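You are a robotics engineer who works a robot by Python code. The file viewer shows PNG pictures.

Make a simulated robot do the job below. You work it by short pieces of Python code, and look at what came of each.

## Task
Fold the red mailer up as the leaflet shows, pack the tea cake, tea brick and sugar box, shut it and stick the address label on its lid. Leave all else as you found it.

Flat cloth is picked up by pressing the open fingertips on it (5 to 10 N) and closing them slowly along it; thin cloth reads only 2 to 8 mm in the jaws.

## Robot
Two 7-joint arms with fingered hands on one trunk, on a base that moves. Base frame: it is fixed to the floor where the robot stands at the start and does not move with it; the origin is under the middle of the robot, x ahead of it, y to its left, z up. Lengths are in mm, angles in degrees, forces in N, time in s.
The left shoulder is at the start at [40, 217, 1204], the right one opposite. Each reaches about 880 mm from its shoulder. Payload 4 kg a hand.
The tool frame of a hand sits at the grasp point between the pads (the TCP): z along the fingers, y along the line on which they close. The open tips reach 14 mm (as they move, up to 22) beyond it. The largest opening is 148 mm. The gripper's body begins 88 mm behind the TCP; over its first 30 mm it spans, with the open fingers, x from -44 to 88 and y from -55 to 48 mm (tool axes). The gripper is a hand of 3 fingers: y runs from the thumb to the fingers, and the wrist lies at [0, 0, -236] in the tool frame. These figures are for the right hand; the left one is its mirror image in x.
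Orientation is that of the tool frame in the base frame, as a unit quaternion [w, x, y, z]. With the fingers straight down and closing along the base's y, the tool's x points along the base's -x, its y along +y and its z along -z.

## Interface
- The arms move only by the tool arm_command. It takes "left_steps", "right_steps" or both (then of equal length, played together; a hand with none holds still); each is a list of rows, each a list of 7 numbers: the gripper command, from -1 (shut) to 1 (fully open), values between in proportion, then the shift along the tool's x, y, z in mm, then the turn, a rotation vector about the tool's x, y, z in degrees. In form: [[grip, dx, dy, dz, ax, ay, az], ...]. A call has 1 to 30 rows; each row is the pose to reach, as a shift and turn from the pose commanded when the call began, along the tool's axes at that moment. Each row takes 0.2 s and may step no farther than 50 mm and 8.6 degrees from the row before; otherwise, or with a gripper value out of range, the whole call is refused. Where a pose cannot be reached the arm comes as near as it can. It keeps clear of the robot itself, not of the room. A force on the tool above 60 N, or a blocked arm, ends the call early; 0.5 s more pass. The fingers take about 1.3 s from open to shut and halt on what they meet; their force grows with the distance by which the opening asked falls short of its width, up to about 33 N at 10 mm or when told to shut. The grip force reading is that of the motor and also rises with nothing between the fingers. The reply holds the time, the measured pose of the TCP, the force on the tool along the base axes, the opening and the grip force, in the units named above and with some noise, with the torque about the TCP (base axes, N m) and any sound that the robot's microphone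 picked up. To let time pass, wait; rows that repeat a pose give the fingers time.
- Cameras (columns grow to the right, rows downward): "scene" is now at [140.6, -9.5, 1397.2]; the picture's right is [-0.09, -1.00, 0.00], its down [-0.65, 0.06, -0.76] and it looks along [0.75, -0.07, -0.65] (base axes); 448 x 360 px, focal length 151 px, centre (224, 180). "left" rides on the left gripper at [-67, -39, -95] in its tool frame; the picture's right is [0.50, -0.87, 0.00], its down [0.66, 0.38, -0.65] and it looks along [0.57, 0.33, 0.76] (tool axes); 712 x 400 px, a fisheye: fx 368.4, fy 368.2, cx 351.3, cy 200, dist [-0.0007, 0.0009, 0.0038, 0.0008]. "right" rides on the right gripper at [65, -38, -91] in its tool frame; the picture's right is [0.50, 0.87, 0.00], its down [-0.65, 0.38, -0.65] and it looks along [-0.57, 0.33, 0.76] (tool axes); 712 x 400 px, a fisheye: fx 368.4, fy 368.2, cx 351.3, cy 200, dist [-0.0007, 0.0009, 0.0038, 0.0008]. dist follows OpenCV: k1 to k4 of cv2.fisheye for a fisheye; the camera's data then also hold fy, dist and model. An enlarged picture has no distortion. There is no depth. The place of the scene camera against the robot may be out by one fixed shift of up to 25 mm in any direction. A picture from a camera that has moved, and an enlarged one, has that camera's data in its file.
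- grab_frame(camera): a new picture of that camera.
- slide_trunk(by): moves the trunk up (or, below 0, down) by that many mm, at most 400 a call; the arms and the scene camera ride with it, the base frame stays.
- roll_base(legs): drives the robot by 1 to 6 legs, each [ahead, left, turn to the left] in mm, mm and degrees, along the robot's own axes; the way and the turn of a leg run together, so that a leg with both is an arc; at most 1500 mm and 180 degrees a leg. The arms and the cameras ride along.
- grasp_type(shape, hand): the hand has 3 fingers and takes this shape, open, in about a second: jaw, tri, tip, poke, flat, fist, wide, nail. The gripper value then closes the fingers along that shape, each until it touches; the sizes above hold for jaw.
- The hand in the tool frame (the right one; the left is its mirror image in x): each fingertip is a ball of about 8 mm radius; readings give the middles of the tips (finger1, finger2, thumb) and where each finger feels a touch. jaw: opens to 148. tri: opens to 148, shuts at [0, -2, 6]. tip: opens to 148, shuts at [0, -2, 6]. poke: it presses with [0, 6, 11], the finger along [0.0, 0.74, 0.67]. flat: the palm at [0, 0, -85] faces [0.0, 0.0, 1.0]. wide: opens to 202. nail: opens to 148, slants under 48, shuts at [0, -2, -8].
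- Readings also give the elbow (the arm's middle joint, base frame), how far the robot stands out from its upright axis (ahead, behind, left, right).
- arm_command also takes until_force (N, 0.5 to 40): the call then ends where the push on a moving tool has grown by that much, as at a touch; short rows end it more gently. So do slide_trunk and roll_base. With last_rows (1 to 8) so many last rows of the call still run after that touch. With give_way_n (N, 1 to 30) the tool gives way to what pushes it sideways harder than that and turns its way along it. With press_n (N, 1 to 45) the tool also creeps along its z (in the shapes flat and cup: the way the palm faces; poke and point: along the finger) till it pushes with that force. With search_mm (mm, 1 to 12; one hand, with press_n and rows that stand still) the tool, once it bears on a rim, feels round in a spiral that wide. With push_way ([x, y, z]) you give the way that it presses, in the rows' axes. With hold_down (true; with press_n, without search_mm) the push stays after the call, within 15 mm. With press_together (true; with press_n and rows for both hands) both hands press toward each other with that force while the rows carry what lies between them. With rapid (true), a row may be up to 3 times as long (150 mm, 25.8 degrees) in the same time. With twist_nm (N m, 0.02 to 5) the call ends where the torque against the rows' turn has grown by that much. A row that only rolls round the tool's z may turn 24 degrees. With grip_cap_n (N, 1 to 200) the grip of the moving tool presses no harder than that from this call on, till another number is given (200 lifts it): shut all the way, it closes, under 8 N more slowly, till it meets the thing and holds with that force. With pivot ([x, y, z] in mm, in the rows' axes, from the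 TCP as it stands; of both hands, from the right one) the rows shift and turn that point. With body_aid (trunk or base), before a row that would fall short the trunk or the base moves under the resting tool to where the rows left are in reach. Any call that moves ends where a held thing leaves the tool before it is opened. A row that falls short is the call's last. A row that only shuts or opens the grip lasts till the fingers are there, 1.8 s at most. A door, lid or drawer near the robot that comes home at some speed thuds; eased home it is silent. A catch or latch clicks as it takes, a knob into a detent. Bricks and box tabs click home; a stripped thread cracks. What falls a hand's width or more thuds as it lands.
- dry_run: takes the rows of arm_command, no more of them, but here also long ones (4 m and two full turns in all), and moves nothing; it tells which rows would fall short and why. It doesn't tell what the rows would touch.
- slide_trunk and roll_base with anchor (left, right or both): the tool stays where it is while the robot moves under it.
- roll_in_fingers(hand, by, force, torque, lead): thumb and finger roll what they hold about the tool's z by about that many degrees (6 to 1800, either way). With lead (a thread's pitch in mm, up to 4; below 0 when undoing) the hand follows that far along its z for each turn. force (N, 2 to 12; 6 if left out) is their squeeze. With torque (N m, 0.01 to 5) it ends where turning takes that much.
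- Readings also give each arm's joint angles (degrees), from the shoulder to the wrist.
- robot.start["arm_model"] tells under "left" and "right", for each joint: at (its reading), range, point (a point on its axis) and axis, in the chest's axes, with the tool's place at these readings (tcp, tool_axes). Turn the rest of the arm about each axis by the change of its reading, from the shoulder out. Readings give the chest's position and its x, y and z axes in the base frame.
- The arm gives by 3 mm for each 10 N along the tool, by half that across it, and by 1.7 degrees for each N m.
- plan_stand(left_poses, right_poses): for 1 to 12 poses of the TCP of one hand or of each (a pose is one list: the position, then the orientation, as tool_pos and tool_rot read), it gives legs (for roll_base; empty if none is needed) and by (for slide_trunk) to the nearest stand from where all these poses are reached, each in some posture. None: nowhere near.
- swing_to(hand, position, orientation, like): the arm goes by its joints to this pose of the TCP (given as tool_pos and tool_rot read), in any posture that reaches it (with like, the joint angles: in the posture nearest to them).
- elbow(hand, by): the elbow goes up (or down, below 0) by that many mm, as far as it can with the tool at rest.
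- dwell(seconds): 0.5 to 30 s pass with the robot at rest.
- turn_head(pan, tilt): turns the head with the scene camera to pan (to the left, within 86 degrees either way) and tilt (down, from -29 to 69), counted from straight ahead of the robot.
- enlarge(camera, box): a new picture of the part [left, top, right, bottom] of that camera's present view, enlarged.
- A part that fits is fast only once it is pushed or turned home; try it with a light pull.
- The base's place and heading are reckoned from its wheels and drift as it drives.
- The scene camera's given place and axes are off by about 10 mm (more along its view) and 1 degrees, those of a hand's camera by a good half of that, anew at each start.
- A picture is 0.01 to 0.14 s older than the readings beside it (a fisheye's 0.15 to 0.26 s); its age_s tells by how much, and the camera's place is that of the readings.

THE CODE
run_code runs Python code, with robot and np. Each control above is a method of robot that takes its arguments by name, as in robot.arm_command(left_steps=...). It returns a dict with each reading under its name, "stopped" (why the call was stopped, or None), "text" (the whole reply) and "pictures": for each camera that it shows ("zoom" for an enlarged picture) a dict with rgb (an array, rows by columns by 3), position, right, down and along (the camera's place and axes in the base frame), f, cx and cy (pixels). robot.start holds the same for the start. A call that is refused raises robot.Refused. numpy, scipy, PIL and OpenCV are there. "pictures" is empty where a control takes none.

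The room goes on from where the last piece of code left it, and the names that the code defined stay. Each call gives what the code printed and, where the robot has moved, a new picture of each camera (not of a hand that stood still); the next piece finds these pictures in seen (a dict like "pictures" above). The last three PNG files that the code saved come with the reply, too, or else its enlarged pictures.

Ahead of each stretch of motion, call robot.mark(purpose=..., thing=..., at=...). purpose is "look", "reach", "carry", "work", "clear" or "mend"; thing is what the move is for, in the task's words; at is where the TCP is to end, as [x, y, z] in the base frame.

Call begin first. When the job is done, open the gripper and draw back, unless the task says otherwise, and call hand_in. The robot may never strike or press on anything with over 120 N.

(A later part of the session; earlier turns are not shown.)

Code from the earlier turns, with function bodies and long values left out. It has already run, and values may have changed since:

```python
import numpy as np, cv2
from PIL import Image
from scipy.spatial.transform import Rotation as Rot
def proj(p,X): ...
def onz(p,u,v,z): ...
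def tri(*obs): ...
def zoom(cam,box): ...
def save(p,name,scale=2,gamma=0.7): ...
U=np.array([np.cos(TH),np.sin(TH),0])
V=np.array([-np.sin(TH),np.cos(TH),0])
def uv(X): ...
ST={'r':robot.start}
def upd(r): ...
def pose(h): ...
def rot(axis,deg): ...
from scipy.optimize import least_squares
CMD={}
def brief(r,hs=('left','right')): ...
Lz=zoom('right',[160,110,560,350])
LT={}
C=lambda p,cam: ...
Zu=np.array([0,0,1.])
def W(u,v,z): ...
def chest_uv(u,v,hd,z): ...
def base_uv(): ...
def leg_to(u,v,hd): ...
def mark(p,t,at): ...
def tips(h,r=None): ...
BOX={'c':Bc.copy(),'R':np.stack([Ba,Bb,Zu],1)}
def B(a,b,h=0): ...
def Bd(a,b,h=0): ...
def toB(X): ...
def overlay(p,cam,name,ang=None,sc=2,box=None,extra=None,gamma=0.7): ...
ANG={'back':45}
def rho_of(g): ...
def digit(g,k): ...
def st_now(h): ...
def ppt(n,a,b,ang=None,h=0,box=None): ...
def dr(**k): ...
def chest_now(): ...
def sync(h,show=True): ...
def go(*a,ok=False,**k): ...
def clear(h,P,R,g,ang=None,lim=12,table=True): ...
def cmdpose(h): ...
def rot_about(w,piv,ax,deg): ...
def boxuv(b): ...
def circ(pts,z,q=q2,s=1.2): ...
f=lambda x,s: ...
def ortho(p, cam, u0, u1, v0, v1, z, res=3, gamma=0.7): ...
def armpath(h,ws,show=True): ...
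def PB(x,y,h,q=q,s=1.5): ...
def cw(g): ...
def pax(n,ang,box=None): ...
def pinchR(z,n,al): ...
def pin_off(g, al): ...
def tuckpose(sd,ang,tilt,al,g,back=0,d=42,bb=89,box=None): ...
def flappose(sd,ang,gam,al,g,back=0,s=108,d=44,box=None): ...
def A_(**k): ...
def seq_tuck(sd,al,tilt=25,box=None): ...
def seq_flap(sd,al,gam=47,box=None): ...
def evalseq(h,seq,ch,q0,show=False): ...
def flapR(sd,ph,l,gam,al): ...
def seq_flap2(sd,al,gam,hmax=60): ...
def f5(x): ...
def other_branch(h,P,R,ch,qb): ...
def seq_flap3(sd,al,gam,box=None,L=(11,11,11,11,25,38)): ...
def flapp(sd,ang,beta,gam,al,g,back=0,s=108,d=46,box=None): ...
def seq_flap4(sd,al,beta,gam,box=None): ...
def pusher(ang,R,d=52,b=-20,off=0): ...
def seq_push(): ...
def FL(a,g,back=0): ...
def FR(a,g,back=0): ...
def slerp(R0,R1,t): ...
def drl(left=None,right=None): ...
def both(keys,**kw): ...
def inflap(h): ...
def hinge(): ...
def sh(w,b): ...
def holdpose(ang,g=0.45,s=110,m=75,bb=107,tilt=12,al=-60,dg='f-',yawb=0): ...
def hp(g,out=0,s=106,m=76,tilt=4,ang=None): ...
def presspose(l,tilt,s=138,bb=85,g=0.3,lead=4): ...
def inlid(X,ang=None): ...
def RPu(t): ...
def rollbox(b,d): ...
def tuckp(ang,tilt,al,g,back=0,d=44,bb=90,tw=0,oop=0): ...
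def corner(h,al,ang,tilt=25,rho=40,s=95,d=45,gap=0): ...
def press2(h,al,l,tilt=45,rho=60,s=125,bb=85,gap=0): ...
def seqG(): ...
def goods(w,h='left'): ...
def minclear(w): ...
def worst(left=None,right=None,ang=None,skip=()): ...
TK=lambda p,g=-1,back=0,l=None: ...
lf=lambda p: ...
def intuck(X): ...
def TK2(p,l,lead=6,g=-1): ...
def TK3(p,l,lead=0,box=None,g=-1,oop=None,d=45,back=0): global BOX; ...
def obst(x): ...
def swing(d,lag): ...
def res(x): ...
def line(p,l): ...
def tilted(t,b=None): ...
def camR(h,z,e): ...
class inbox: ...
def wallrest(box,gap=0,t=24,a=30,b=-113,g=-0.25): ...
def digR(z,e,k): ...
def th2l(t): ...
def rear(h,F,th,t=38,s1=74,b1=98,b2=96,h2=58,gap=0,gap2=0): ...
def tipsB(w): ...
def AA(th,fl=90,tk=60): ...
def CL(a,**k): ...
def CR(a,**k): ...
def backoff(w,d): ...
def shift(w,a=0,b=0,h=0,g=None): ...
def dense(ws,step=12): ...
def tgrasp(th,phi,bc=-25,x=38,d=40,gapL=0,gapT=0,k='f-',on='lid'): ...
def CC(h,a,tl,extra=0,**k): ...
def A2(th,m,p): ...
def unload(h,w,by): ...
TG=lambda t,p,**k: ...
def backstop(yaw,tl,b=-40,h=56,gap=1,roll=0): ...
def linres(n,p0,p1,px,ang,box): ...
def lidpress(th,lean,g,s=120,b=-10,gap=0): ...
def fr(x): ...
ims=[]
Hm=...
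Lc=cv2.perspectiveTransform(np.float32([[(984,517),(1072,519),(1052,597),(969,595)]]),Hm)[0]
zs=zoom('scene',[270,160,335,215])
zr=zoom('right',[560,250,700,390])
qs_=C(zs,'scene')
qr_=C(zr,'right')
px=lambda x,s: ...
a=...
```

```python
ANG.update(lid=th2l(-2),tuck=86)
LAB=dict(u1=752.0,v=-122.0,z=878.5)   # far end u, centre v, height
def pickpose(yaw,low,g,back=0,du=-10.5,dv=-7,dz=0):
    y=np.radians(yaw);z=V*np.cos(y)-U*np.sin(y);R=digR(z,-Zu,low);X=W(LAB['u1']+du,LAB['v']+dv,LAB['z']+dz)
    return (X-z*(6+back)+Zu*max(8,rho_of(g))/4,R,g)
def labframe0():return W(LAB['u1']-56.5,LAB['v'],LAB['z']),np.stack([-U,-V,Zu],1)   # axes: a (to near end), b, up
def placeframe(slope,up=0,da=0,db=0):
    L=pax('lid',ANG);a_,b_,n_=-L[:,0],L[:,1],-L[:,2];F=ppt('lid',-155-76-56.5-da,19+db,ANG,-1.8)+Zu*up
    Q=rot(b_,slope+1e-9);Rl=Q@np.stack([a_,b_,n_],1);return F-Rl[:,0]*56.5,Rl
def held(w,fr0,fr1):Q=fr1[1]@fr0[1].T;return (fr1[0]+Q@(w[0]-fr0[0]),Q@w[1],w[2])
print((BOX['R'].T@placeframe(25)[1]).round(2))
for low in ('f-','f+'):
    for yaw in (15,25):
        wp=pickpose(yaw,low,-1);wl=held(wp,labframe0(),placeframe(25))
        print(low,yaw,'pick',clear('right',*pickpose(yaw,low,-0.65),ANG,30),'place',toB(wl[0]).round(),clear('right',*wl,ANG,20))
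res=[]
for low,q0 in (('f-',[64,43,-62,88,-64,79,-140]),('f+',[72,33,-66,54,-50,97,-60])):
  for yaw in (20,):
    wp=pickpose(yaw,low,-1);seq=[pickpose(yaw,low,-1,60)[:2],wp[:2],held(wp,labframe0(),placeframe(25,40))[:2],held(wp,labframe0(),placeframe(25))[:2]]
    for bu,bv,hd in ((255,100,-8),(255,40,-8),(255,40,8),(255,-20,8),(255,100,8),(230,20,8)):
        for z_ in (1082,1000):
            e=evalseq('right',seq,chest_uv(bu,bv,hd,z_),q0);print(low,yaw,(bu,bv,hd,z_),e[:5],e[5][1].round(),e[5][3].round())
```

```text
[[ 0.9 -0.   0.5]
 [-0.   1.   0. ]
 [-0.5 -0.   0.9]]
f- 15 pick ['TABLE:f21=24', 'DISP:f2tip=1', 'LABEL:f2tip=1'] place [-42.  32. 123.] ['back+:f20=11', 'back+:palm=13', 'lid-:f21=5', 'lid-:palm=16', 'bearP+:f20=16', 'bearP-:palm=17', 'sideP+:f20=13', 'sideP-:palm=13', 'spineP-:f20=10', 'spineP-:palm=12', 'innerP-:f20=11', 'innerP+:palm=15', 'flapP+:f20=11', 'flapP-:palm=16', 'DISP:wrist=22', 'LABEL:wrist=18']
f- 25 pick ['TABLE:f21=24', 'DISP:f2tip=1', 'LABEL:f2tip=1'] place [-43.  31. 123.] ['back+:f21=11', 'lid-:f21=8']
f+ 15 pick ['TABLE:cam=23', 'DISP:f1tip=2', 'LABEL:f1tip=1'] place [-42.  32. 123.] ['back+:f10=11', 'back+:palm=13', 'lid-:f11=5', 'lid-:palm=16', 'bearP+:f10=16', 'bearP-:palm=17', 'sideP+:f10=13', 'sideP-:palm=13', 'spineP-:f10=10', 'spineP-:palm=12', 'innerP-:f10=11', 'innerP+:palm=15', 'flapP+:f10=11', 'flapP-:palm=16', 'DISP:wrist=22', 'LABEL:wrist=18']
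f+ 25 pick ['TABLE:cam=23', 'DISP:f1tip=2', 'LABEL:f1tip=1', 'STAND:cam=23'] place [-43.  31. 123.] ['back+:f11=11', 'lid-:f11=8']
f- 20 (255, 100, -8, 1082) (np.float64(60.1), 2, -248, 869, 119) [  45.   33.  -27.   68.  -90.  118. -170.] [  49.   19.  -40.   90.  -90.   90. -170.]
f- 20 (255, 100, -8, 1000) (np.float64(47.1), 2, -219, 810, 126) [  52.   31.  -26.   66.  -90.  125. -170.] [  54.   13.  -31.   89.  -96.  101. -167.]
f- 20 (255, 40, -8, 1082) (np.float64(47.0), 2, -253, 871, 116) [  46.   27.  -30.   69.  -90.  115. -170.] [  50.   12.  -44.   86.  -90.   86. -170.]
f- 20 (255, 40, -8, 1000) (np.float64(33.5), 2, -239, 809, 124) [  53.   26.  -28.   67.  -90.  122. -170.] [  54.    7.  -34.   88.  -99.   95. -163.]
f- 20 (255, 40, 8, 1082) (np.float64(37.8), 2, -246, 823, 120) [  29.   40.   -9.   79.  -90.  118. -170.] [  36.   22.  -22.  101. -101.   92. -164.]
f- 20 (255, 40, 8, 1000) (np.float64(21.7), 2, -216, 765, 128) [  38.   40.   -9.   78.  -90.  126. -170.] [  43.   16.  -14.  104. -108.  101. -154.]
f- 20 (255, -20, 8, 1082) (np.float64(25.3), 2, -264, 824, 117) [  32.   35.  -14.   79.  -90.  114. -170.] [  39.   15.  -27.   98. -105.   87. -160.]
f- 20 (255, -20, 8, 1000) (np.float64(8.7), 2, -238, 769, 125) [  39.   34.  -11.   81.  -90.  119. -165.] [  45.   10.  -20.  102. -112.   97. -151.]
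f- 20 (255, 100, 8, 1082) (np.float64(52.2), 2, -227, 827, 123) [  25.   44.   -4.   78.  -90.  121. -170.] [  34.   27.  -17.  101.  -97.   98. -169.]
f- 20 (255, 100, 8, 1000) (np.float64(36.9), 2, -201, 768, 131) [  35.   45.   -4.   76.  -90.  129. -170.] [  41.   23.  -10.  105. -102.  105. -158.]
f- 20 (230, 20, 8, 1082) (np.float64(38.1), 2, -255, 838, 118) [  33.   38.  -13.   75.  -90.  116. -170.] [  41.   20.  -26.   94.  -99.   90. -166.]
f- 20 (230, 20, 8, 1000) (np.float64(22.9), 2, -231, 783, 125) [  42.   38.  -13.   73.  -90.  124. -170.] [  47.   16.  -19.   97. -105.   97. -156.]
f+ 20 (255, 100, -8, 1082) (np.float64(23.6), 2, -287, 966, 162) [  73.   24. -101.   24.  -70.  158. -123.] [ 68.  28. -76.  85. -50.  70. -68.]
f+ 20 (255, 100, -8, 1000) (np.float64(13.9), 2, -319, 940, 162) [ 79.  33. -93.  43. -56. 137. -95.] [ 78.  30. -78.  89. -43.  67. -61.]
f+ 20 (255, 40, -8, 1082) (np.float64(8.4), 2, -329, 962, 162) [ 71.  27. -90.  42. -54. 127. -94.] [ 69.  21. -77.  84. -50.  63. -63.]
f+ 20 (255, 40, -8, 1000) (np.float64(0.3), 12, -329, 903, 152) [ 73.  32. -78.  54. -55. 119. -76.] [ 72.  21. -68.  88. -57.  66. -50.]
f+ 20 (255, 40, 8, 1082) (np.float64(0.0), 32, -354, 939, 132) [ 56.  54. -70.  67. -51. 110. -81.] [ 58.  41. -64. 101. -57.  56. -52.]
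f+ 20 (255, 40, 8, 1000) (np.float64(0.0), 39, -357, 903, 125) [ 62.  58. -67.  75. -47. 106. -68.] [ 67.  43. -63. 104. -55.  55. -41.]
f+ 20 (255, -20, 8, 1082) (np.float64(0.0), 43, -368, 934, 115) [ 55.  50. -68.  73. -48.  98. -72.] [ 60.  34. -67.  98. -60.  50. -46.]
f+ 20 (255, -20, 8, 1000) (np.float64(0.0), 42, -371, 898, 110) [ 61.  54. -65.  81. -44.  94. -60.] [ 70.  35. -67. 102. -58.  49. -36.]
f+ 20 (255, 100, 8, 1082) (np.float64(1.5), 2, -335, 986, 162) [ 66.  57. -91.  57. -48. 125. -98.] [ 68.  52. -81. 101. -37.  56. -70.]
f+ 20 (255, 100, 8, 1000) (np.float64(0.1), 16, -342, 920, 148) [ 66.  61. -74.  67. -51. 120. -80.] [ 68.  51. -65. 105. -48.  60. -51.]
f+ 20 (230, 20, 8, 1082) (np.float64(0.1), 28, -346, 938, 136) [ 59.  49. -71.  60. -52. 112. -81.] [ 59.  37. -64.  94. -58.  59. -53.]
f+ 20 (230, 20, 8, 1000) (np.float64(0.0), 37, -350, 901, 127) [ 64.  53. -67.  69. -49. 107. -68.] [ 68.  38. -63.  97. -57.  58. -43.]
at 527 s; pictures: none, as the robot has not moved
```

```python
TGT=(245,-10,8);b0=base_uv();YAW=20
def basemap(w,bf,bt):
    Q=rot(Zu,bt[2]-bf[2]+1e-9);return (W(bt[0],bt[1],0)+Q@(w[0]-W(bf[0],bf[1],0)),Q@w[1],w[2])
cL=st_now('left');sync('right');cR=st_now('right')
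pre=pickpose(YAW,'f+',-0.55,62)
tvR_f=(pre[0]+Zu*95-U*12,pre[1],-0.55)
def vleft(a,b,h,g=-1,tl=90):
    t=np.radians(tl);return (B(a,b,h),camR('left',Bd(0,np.cos(t),-np.sin(t)),Bd(0,-1,-0.01)),g)
tvL_f=vleft(42,-60,165,tl=68)
tvR=basemap(tvR_f,TGT,b0);tvL=basemap(tvL_f,TGT,b0);print(uv(tvR[0]).round(),uv(tvL[0]).round(),np.degrees(Rot.from_matrix(cR[1].T@tvR[1]).magnitude()))
pR=[shift(cR,0,0,30),(cR[0]+Bd(0,50,85),slerp(cR[1],tvR[1],0.2),-0.1),(tvR[0]+V*110+Zu*15,slerp(cR[1],tvR[1],0.62),-0.4),tvR]
pL=[shift(cL,0,-14,6),(cL[0]+Bd(10,-30,55),slerp(cL[1],tvL[1],0.4),-1),(tvL[0]-Zu*15,slerp(cL[1],tvL[1],0.8),-1),tvL]
print(dr(left=pL,right=pR));worst(left=pL,right=pR);armpath('right',pR);armpath('left',pL)
for t in np.linspace(0,1,6):
    bt=tuple(np.array(b0)*(1-t)+np.array(TGT)*t);print(round(t,1),clear('right',*basemap(tvR,b0,bt),ANG,45),clear('left',*basemap(tvL,b0,bt),ANG,45))
ch2=chest_uv(*TGT,1082);wp=pickpose(YAW,'f+',-1)
print(evalseq('right',[tvR_f[:2],pre[:2],wp[:2],held(wp,labframe0(),placeframe(25,40))[:2],held(wp,labframe0(),placeframe(25))[:2]],ch2,[72,33,-66,54,-50,97,-60],True)[:5])
print(evalseq('left',[tvL_f[:2],vleft(42,19,90,tl=68)[:2],vleft(42,19,90)[:2],vleft(-50,19,90)[:2]],ch2,ST['r']['left_joint angles'],True)[:5]);print(leg_to(*TGT))
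```

```text
sync right [ 2.   0.1 -1.5]
[ 613. -110.  980.] [594. 297. 969.] 124.63108130833427
every row is in reach
24 steps; nearest: [(8.0, 0, 'sideM-:f1tip=8'), (10.0, 0, 'fearM-:f1tip=10'), (10.0, 0, 'lid-:f1tip=10'), (13.0, 0, 'spineM-:f12=13'), (14.0, 0, 'front-:thtip=14')]
err 0 margin 29 clear (137, 'STAND', 'wrist') last q [ 68.  57. -72.  69. -47. 111. -71.]
err 0 margin 25 clear (156, 'flapM', 'wrist') last q [  84.   47.  -60.  117. -110.  117.   54.]
0.0 ['DISP:f11=39', 'LABEL:f11=43'] []
0.2 ['DISP:f11=39', 'LABEL:f11=38'] []
0.4 ['DISP:f11=39', 'LABEL:f11=43'] []
0.6 ['DISP:f11=40'] []
0.8 ['DISP:f11=45'] []
1.0 [] []
     [ 65.  56. -66.  69. -50. 111. -69.] 0.0 elb [ 561. -475.  998.] wr [ 833. -414.  980.]
     [ 60.  49. -70.  54. -57. 121. -86.] 0.0 elb [ 578. -441.  960.] wr [ 845. -414.  885.]
     [ 56.  49. -68.  69. -49. 102. -74.] 0.0 elb [ 568. -445.  947.] wr [ 824. -356.  880.]
     [ 63.  35. -64.  99. -60.  53. -42.] 0.0 elb [ 625. -363.  955.] wr [ 766. -127. 1004.]
     [ 59.  34. -65.  96. -60.  54. -48.] 0.0 elb [ 616. -360.  933.] wr [ 766. -127.  964.]
(np.float64(0.0), 43, -360, 933, 121)
     [  84.   47.  -61.  117. -110.  116.   54.] 0.0 elb [ 485.  492. 1072.] wr [ 627.  281. 1188.]
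     [  75.   37.  -64.  122. -120.  109.   68.] 0.0 elb [ 525.  445. 1017.] wr [ 624.  202. 1113.]
     [  89.   25.  -80.  120. -128.  122.   72.] 0.0 elb [ 574.  386. 1086.] wr [ 620.  114. 1130.]
     [  92.   21.  -84.   98. -127.  119.   57.] 0.0 elb [ 587.  358. 1098.] wr [ 712.  110. 1130.]
(np.float64(0.0), 22, 492, 1017, 122)
[70.46036233768184, -215.26369717687365, 15.8]
at 527 s; pictures: scene
```

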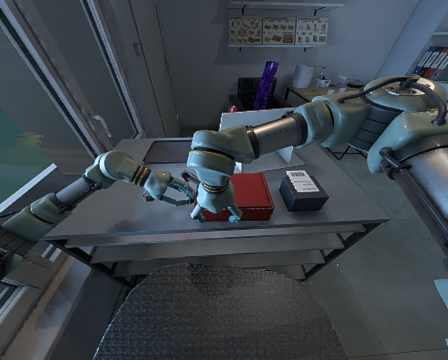

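```python
mark('reach','address label',tvR[0])
r=go(left=pL,right=pR,vmax=36,wmax=7.8,ok=True)
if not r['stopped']:
    mark('reach','address label',tvR_f[0])
    r=upd(robot.roll_base(legs=[leg_to(*TGT)]));CMD.clear();brief(r);print(base_uv())
    ps=zoom('scene',[110,120,320,260]);overlay(ps,'scene','s.png',sc=3,extra=[W(LAB['u1']-du,LAB['v']+dv,LAB['z']) for du in (0,113) for dv in (-37.5,37.5)])
```

```text
left pos [646.7 151.  969.5] uv [593.6 297.8 969.5] F [ 0.3 -0.6  0.7] w 0.0 gf 19.7 elb [ 537.  623. 1072.] q [  84.   47.  -60.  118. -110.  117.   54.]
right pos [ 570.7 -249.7  980.9] uv [ 613.2 -109.6  980.9] F [ 1.4 -0.9  0.5] w 32.3 gf 0.1 elb [ 348. -334. 1008.] q [ 68.  57. -72.  71. -46. 110. -70.]
t 532.3 stopped None ["left joints allow a turn about the tool's z of: [230.0, -140.0]", "right joints allow a turn about the tool's z of: [270.0, -110.0]", 'stops so far: 1, the hardest at 86 N']
left pos [649.7  48.3 969.7] uv [620.5 198.6 969.7] F [ 0.2 -0.3 -0.1] w 0.0 gf 20.0 elb [ 478.  498. 1074.] q [  84.   47.  -60.  118. -110.  117.   54.]
right pos [ 687.5 -356.5  979.3] uv [ 751.7 -186.2  979.3] F [ 1.  -0.7 -0.1] w 32.3 gf 0.1 elb [ 563. -477. 1010.] q [ 68.  57. -72.  71. -46. 110. -70.]
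t 534.8 stopped None ['stops so far: 1, the hardest at 86 N']
(np.float64(241.73208979939392), np.float64(-6.6525755326599425), 8.1)
at 535 s; pictures: scene, right, left, s.png
```

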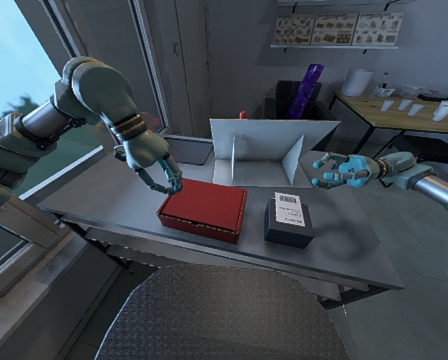

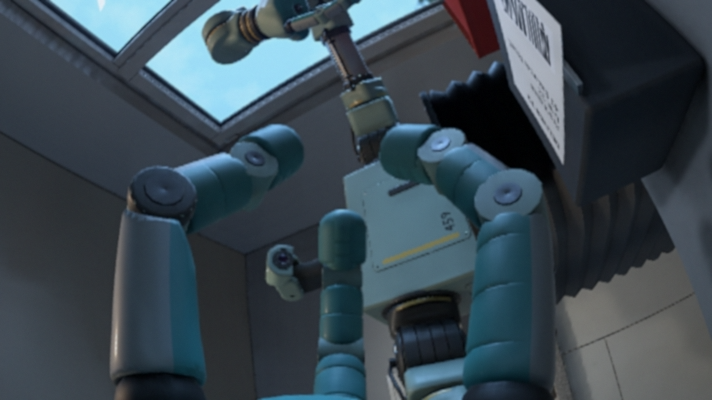

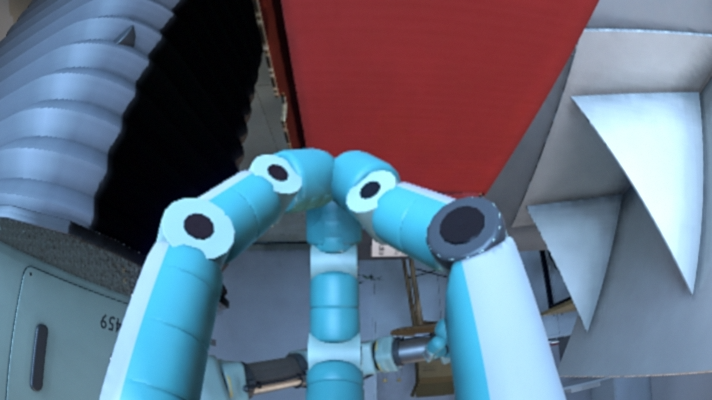

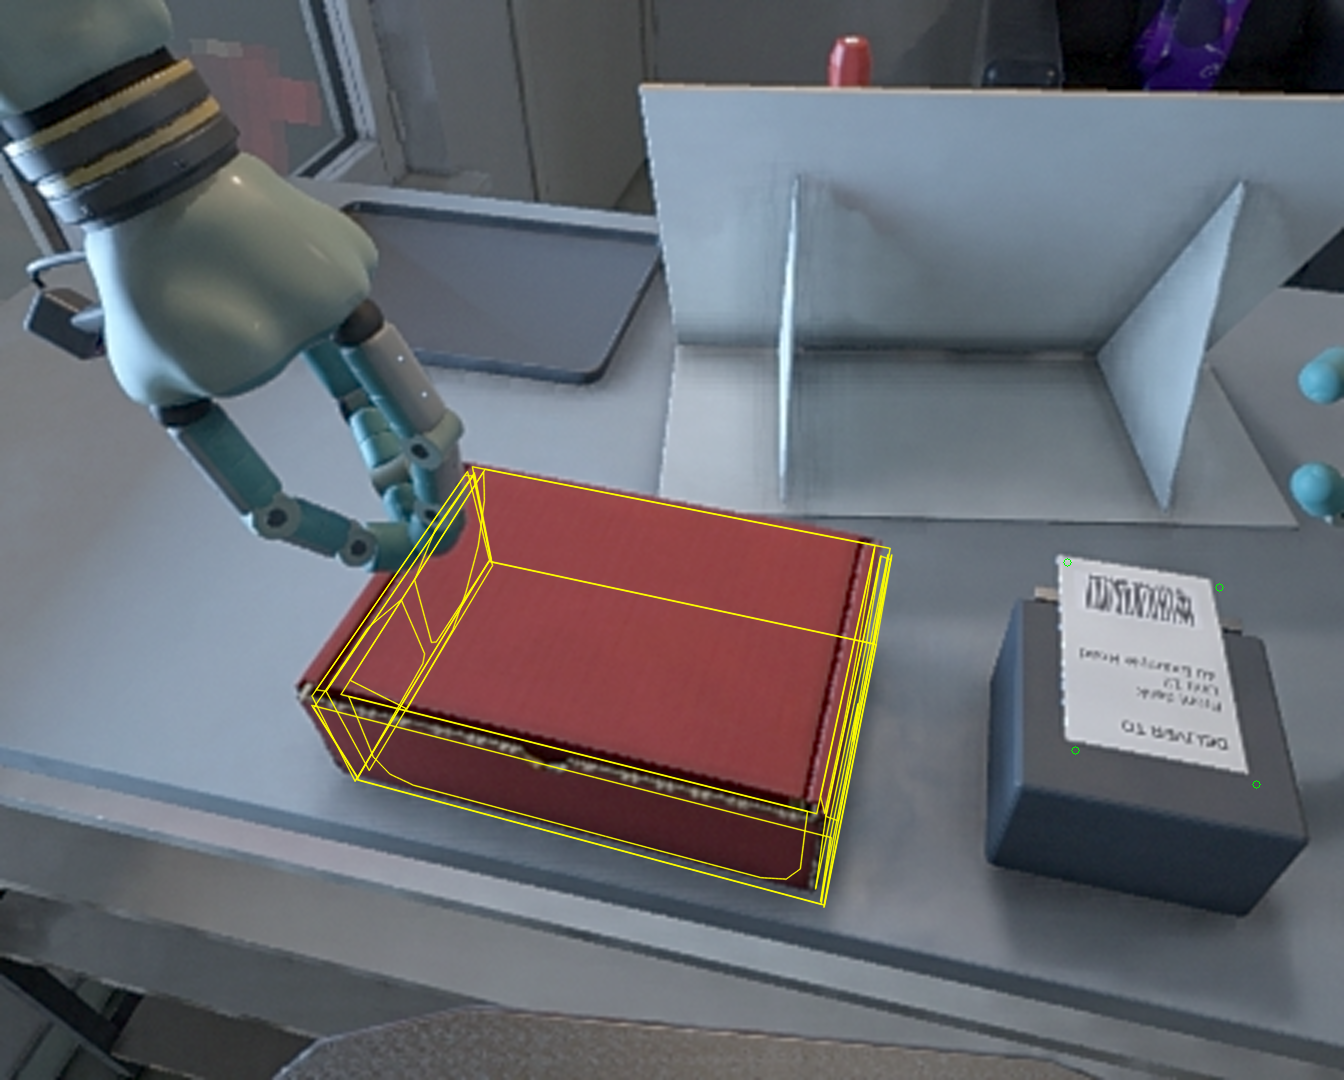

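```python
pr=robot.grab_frame(camera='right')['pictures']['right']
zr=zoom('right',[440,0,640,200]);save(zr,'r.png',1.6,0.6)
q=C(zr,'right');print([((proj(q,W(LAB['u1']-du,LAB['v']+dv,LAB['z']))+.5)*1.6).round() for du in (0,113) for dv in (-37.5,37.5)])
zs=zoom('scene',[260,185,320,250]);save(zs,'s.png',2.5,0.8)
```

```text
[array([546., 345.]), array([228.,   4.]), array([501., 936.]), array([307., 627.])]
at 535 s; pictures: r.png, s.png
```

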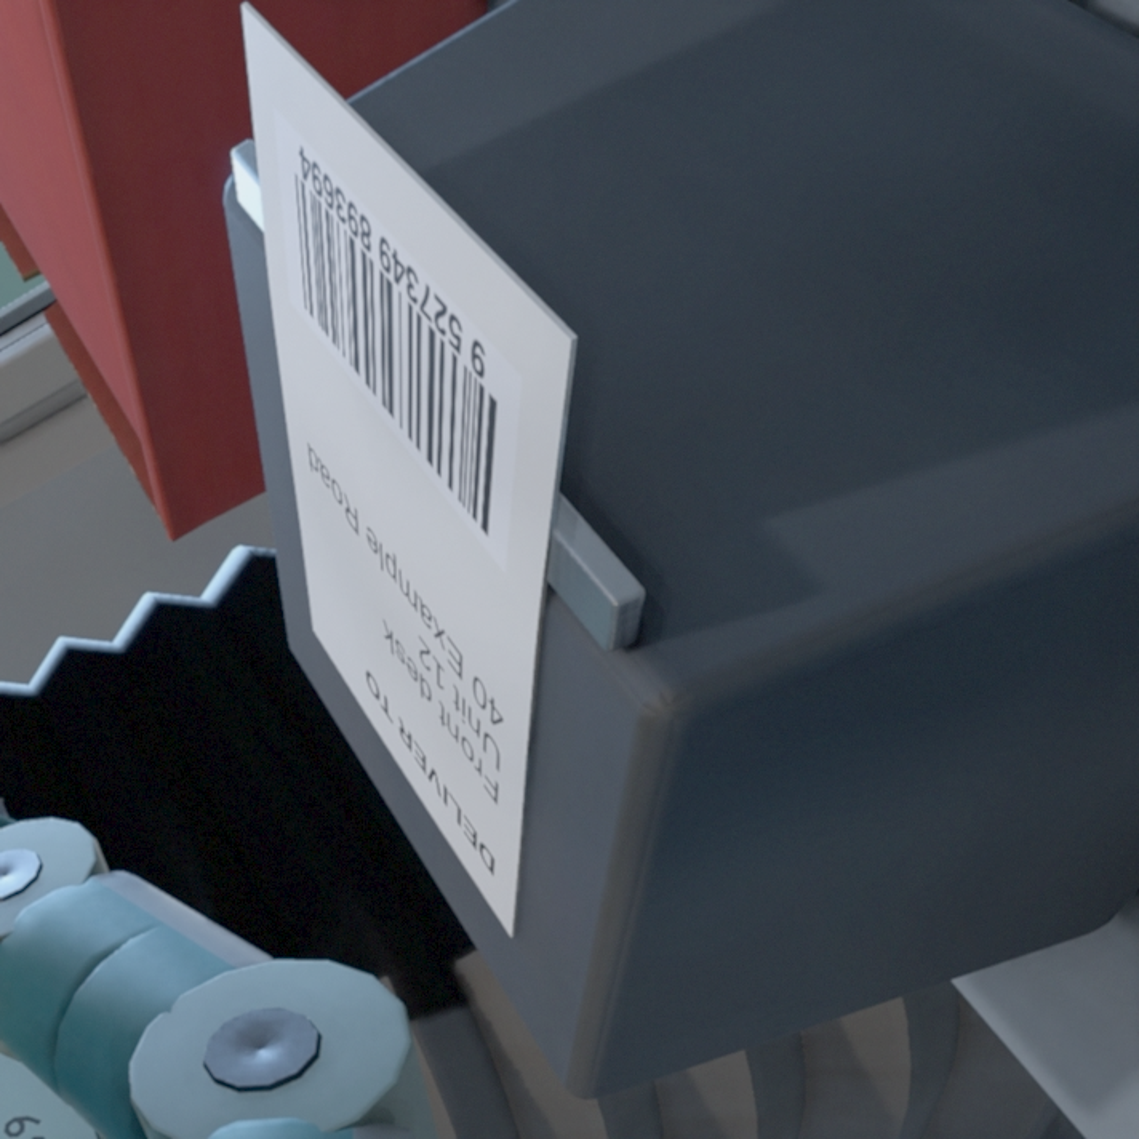

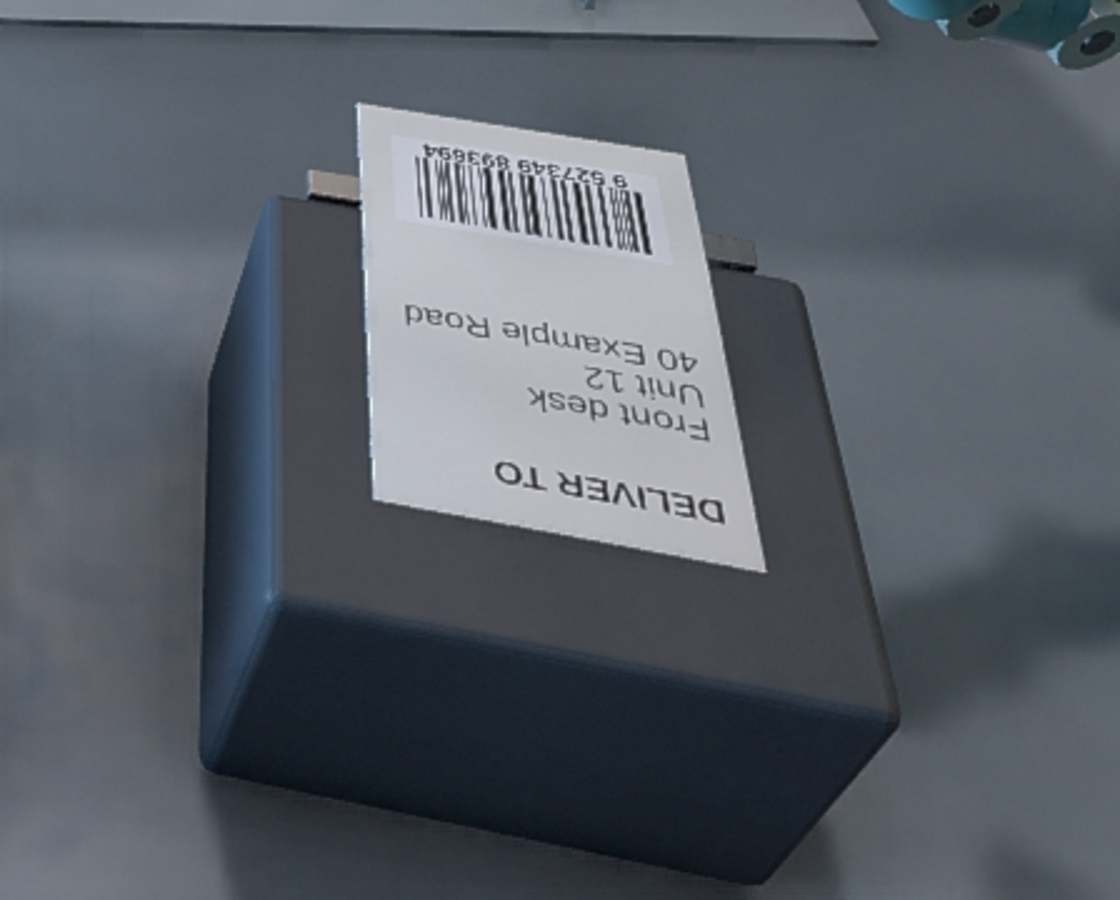

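```python
qr_=C(zr,'right');qs_=C(zs,'scene')
cr=[(572,337),(243,5),(511,935),(313,630)];cs=[(686,155),(357,103),(767,573),(373,499)]
for a,b in zip(cr,cs):
    X,e=tri((qr_,*px(a,1.6)),(qs_,*px(b,2.5)));print(uv(X).round(1),e)
def labc(x,L=113,Wd=75):
    e=np.cos(np.radians(x[3]))*U+np.sin(np.radians(x[3]))*V;n=np.cross(Zu,e);return [W(x[0],x[1],x[2])-e*du+n*dv for du in (0,L) for dv in (-Wd/2,Wd/2)]
for q,cc,sc in ((qr_,cr,1.6),(qs_,cs,2.5)):
    s=least_squares(lambda x:np.concatenate([(proj(q,X)+.5)*sc-.5-c for X,c in zip(labc(x,x[4]),cc)]),[752,-122,878,0,113]);print(s.x.round(1),s.fun.round(1))
    z_=s.x[2]
    if q is qr_:print('bar',[uv(onz(q,*px(a,1.6),z_-0.5)).round(1) for a in ((620,607),(607,650),(234,152))])
```

```text
[ 754.1 -158.3  877.6] [2.8, 2.8]
[752.2 -81.6 878.1] [3.1, 3.1]
[ 643.2 -159.5  877.7] [2.3, 2.3]
[640.9 -83.2 878.6] [3.3, 3.3]
[ 751.2 -122.   876.7    0.2  113.5] [-4.5  2.4  1.1 -3.1  2.2  1.   5.3 -1.3]
bar [array([ 727.6, -172.2,  876.2]), array([ 720. , -171.2,  876.2]), array([725.6, -71.4, 876.2])]
[ 749.8 -116.2  884.2    0.3  110.3] [ 0.7 -0.3 -0.1  0.2 -0.5 -0.7 -0.1  0.8]
at 535 s; pictures: none, as the robot has not moved
```

```python
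LAB.update(u1=751.5,v=-122,z=877.2)
G=-0.55
p1=pickpose(YAW,'f+',G,58,dz=14);p2=pickpose(YAW,'f+',G,44);p3=pickpose(YAW,'f+',G,0)
pR=[p1,p2,p3];d_=dr(right=pR);print(d_);m=worst(right=pR);armpath('right',pR)
print([uv(p3[0]+p3[1]@digit(G,k)).round(1) for k in ('th','f+','f-')],[clear('right',*w,ANG,30) for w in pR])
if 'every row' in d_:
    mark('reach','address label',p3[0])
    r=go(right=pR[:2],vmax=28,quiet=True)
    r=go(right=pR[2:],vmax=14,hold=2)
    pr=robot.grab_frame(camera='right')['pictures']['right'];save(pr,'r.png',2,0.6)
    zs=zoom('scene',[265,175,335,240]);save(zs,'s.png',2.5,0.8);print([uv(t).round(1) for t in tips('right')])
```

```text
every row is in reach
9 steps; nearest: [(1.0, 8, 'DISP:f1tip=1'), (5.0, 6, 'LABEL:f1tip=5'), (21.0, 5, 'TABLE:f11=21'), (22.0, 5, 'STAND:cam=22')]
err 0 margin 45 clear (61, 'STAND', 'wrist') last q [ 59.  50. -73.  69. -46. 102. -76.]
[array([ 761.1, -121.7,  895.7]), array([ 741. , -129. ,  858.7]), array([ 720.9, -136.3,  895.7])] [['DISP:f1tip=21', 'LABEL:f1tip=13'], ['TABLE:f11=21', 'DISP:f2tip=8', 'LABEL:f1tip=7', 'STAND:cam=22'], ['TABLE:f11=21', 'DISP:f1tip=1', 'LABEL:f1tip=5', 'STAND:cam=27']]
right pos [ 691.8 -307.7  883.7] uv [ 744.5 -137.7  883.7] F [-0.2 -0.5  0.1] w 32.3 gf 0.0 elb [ 566. -447.  958.] q [ 58.  51. -71.  70. -47. 102. -75.]
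t 537.9 stopped None ['left_mean force: [0.03, -0.2, 0.02]', 'right_mean force: [0.11, 0.23, -0.32]', "right joints allow a turn about the tool's z of: [280.0, -100.0]", 'stops so far: 1, the hardest at 86 N']
[array([ 744.2, -132.2,  858.5]), array([ 722.5, -139.3,  895.9]), array([ 762.6, -124.8,  896.5])]
at 538 s; pictures: scene, right, r.png, s.png
```

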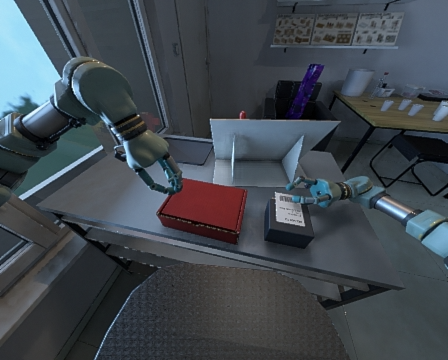

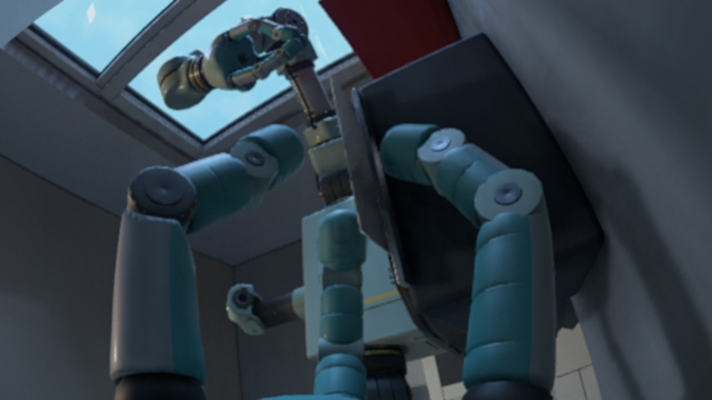

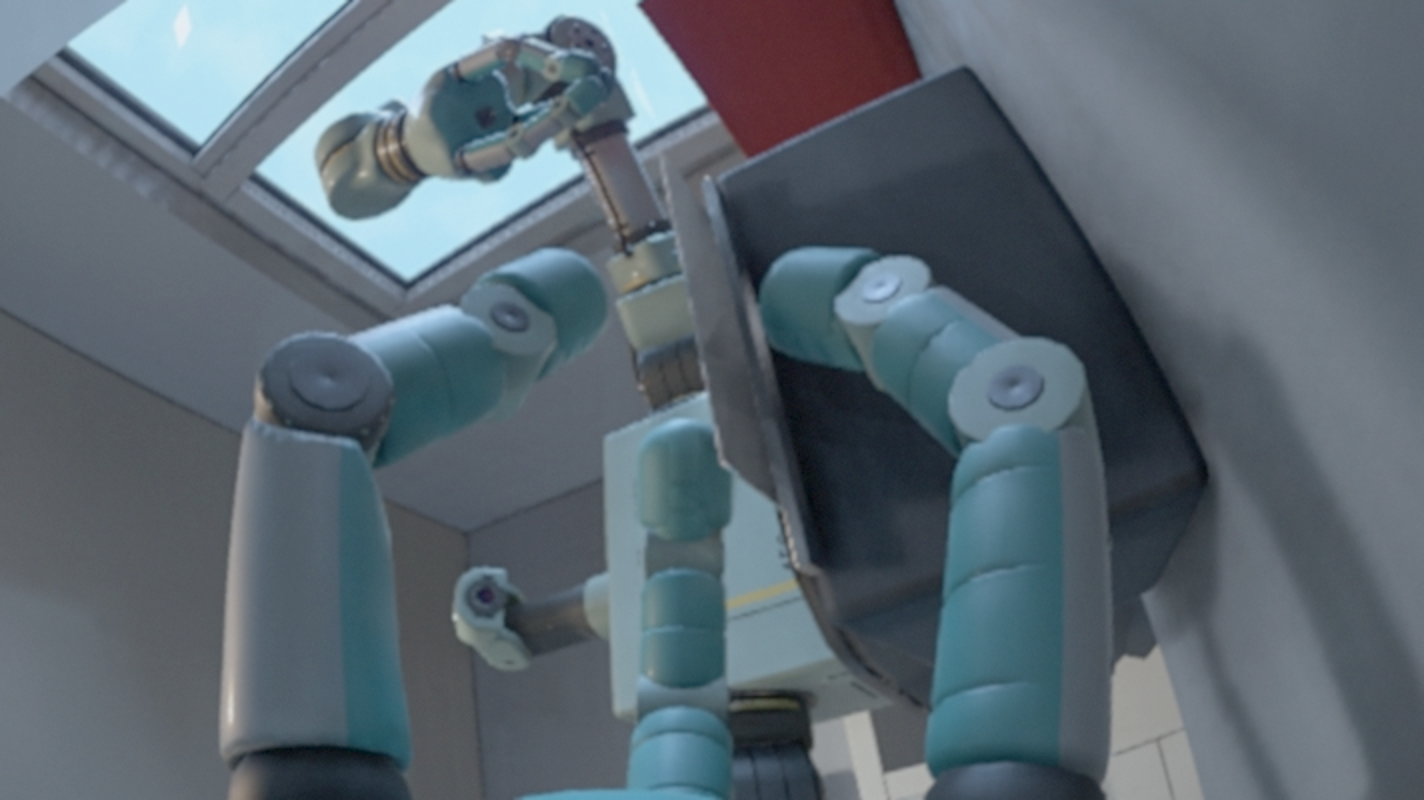

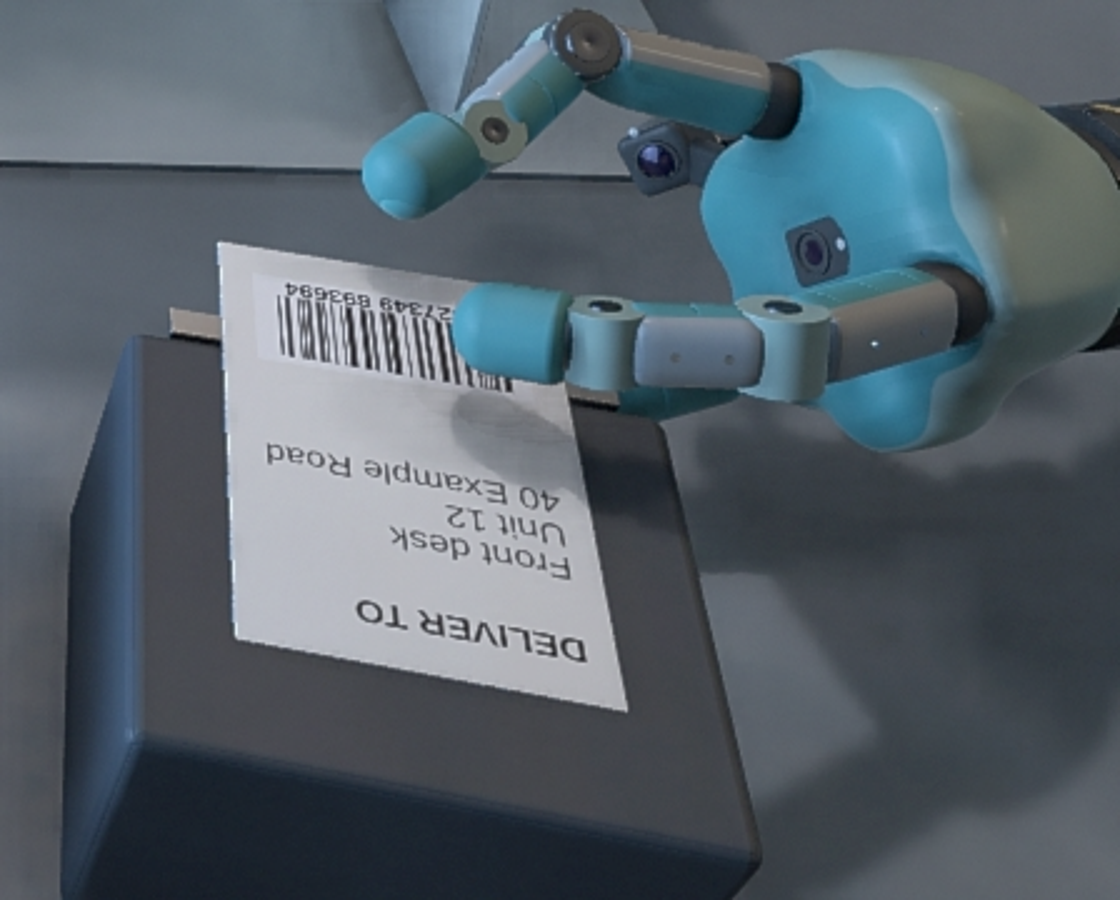

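```python
q2_=C(pr,'right')
for a,b in (((572,337),(721,466)),((243,5),(663,160)),((620,607),(796,570)),((234,152),(705,180))):
    X,e=tri((qr_,*px(a,1.6)),(q2_,*px(b,2)));print(uv(X).round(1),e)
print([((proj(q2_,X)+.5)*2).round() for X in labc([751.5,-122,877.2,0])])
print(uv(cmdpose('right')[0]),uv(pose('right')[0]));r=upd(robot.dry_run(right_steps=[[G,0,0,0,0,0,0]]));print(r['text'][:400])
```

```text
[ 749.5 -158.9  875.2] [1.0, 1.0]
[747.8 -81.8 875.5] [1.2, 1.2]
[ 724.9 -171.3  874.8] [0.9, 0.9]
[722.1 -66.4 874.7] [0.0, 0.0]
[array([701., 465.]), array([646., 158.]), array([884., 591.]), array([824., 377.])]
[ 743.1 -134.6  883.4] [ 744.5 -137.7  883.7]
every row is in reach
right fingertips at the last pose, as now bent (base frame): [[691.0, -300.0, 858.0], [670.0, -302.0, 895.0], [712.0, -297.0, 896.0]]
at 538 s; pictures: scene
```

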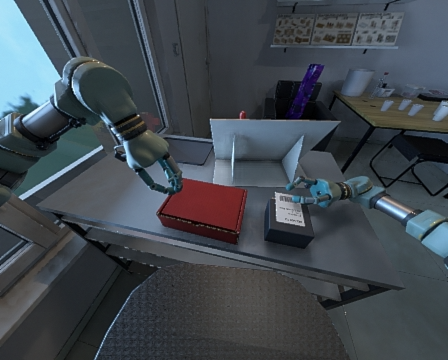

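```python
LAB.update(u1=748.8,v=-120.5,z=875.4)
off=np.array([-1.2,1.5,0]);off=U*off[0]+V*off[1]
def PK(g):w=pickpose(YAW,'f+',g,0,du=-11.3,dv=-9);return (w[0]+off,w[1],w[2])
mark('reach','address label',PK(-1)[0])
r=go(right=[PK(-0.72),PK(-1)],vmax=4,hold=4,ok=True,grip_cap_n=20)
pr=robot.grab_frame(camera='right')['pictures']['right'];save(pr,'r.png',2,0.6)
zs=zoom('scene',[265,175,335,240]);save(zs,'s.png',2.5,0.8);print([uv(t).round(1) for t in tips('right')])
```

```text
right pos [ 688.1 -302.3  877.2] uv [ 739.7 -133.3  877.2] F [-0.1  1.   2. ] w 2.3 gf 15.0 elb [ 563. -449.  952.] q [ 57.  51. -71.  71. -47. 101. -75.]
t 539.9 stopped None ['left_mean force: [0.15, -0.13, 0.09]', 'right_mean force: [-0.02, 0.2, 0.78]', 'right_touch: [[2.6, 0.6, 4.7], -, [1.2, -3.6, 4.3]]', "right joints allow a turn about the tool's z of: [280.0, -100.0]", 'stops so far: 1, the hardest at 86 N']
[array([ 737. , -128.7,  869.3]), array([ 733.5, -130.3,  881. ]), array([ 744.8, -126.1,  880.8])]
at 540 s; pictures: scene, right, r.png, s.png
```

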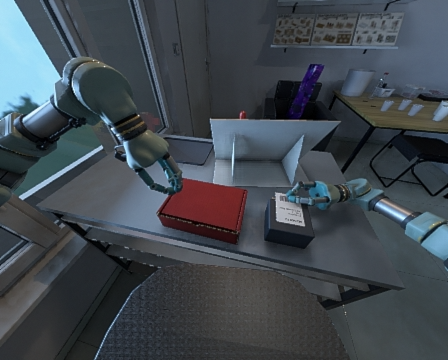

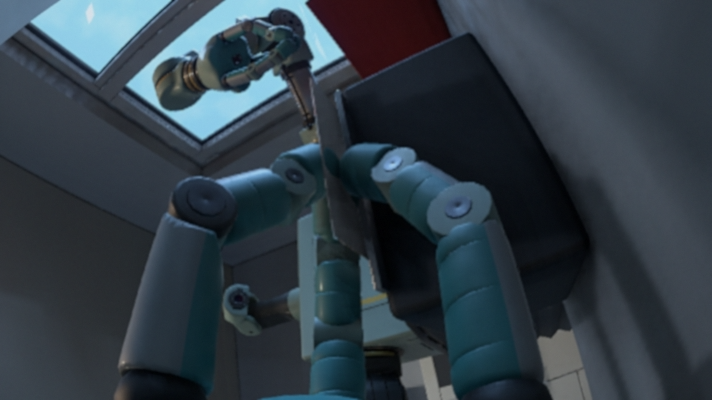

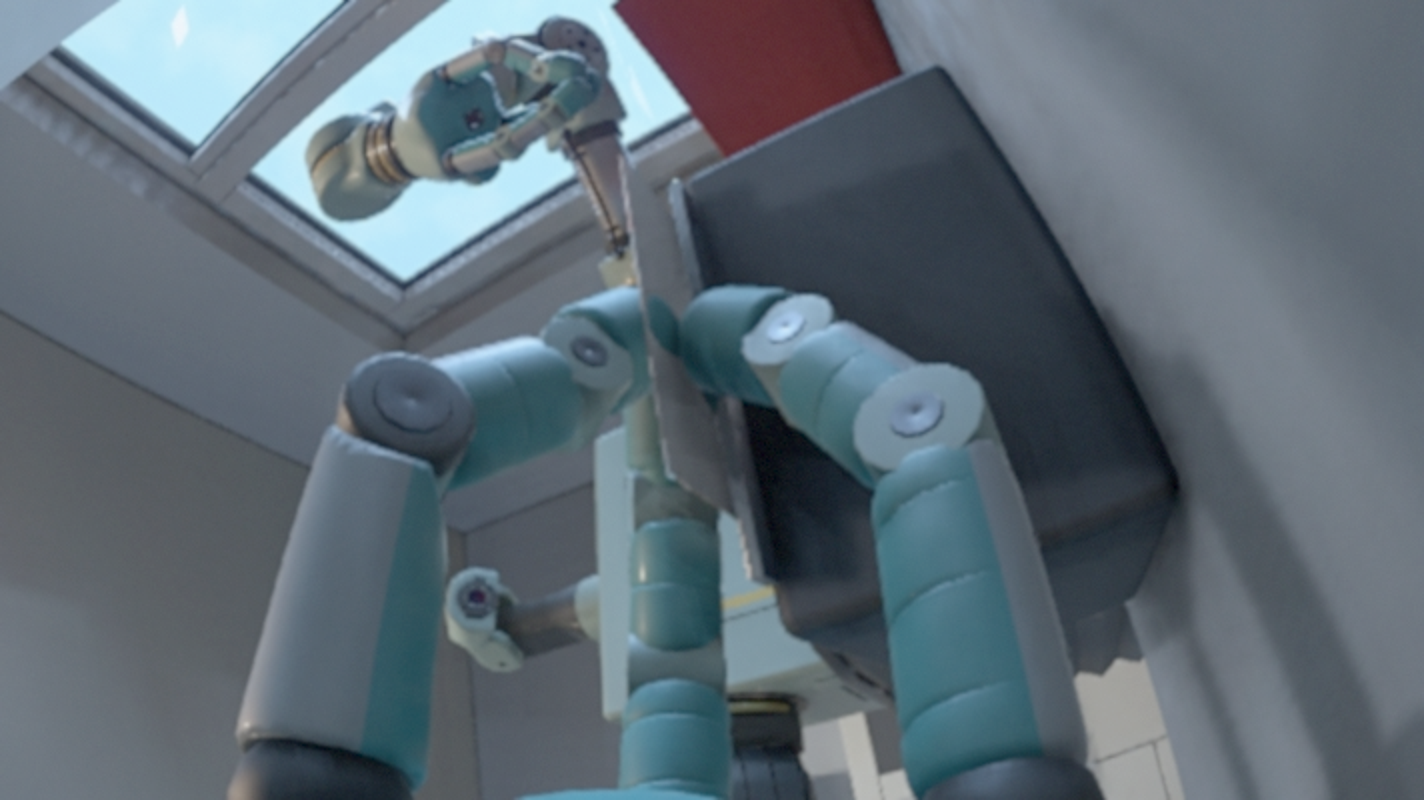

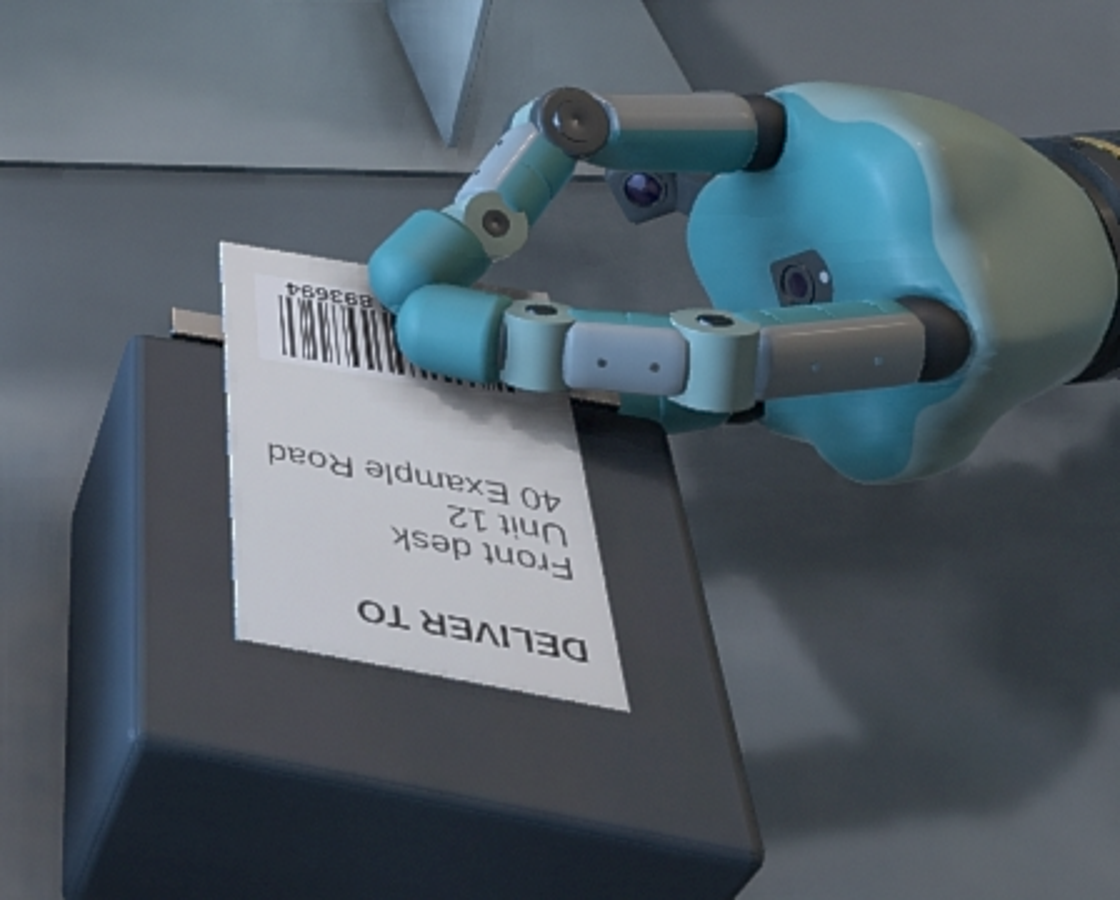

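```python
cR=st_now('right');Pm,Rm=pose('right');FR0=labframe0();GRASP=(Pm,Rm,-1)
piv=W(LAB['u1']-113,LAB['v'],LAB['z'])
w1=rot_about(cR,piv,-V,10);print(uv(w1[0]),uv(cR[0]))
w2=rot_about(cR,piv,-V,16);w2=(w2[0]+Zu*14,w2[1],-1)
if w1[0][2]>cR[0][2]:
    mark('work','address label, peeled off the dispenser',w2[0])
    r=go(right=[w1,w2],vmax=5,wmax=3,until_force=14,ok=True)
    pr=robot.grab_frame(camera='right')['pictures']['right'];save(pr,'r.png',2,0.6)
    zs=zoom('scene',[262,165,337,240]);save(zs,'s.png',2.5,0.8);print([uv(t).round(1) for t in tips('right')])
```

```text
[ 736.4 -133.6  895.2] [ 738.4 -133.6  877.4]
right pos [ 686.2 -304.9  891.7] uv [ 738.4 -136.3  891.7] F [-0.4  0.3 -9.6] w 1.0 gf 20.0 elb [ 559. -463.  970.] q [ 59.  54. -71.  76. -48.  97. -79.]
t 541.6 stopped stopped in row 6 (right hand): the force on the tool changed by as much as was asked; the commanded pose now lies on the row's line, as far along as the tool got ['right_touch: [[2.8, 8.6, 11.8], -, -]', "right joints allow a turn about the tool's z of: [290.0, -100.0]", 'stops so far: 1, the hardest at 86 N', "stopped in row 6 (right hand): the force on the tool changed by as much as was asked; the commanded pose now lies on the row's line, as far along as the tool got"]
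[array([ 734.8, -130.7,  881.4]), array([ 731.3, -133.6,  892.3]), array([ 739.6, -130.8,  894.8])]
at 542 s; pictures: scene, right, r.png, s.png
```

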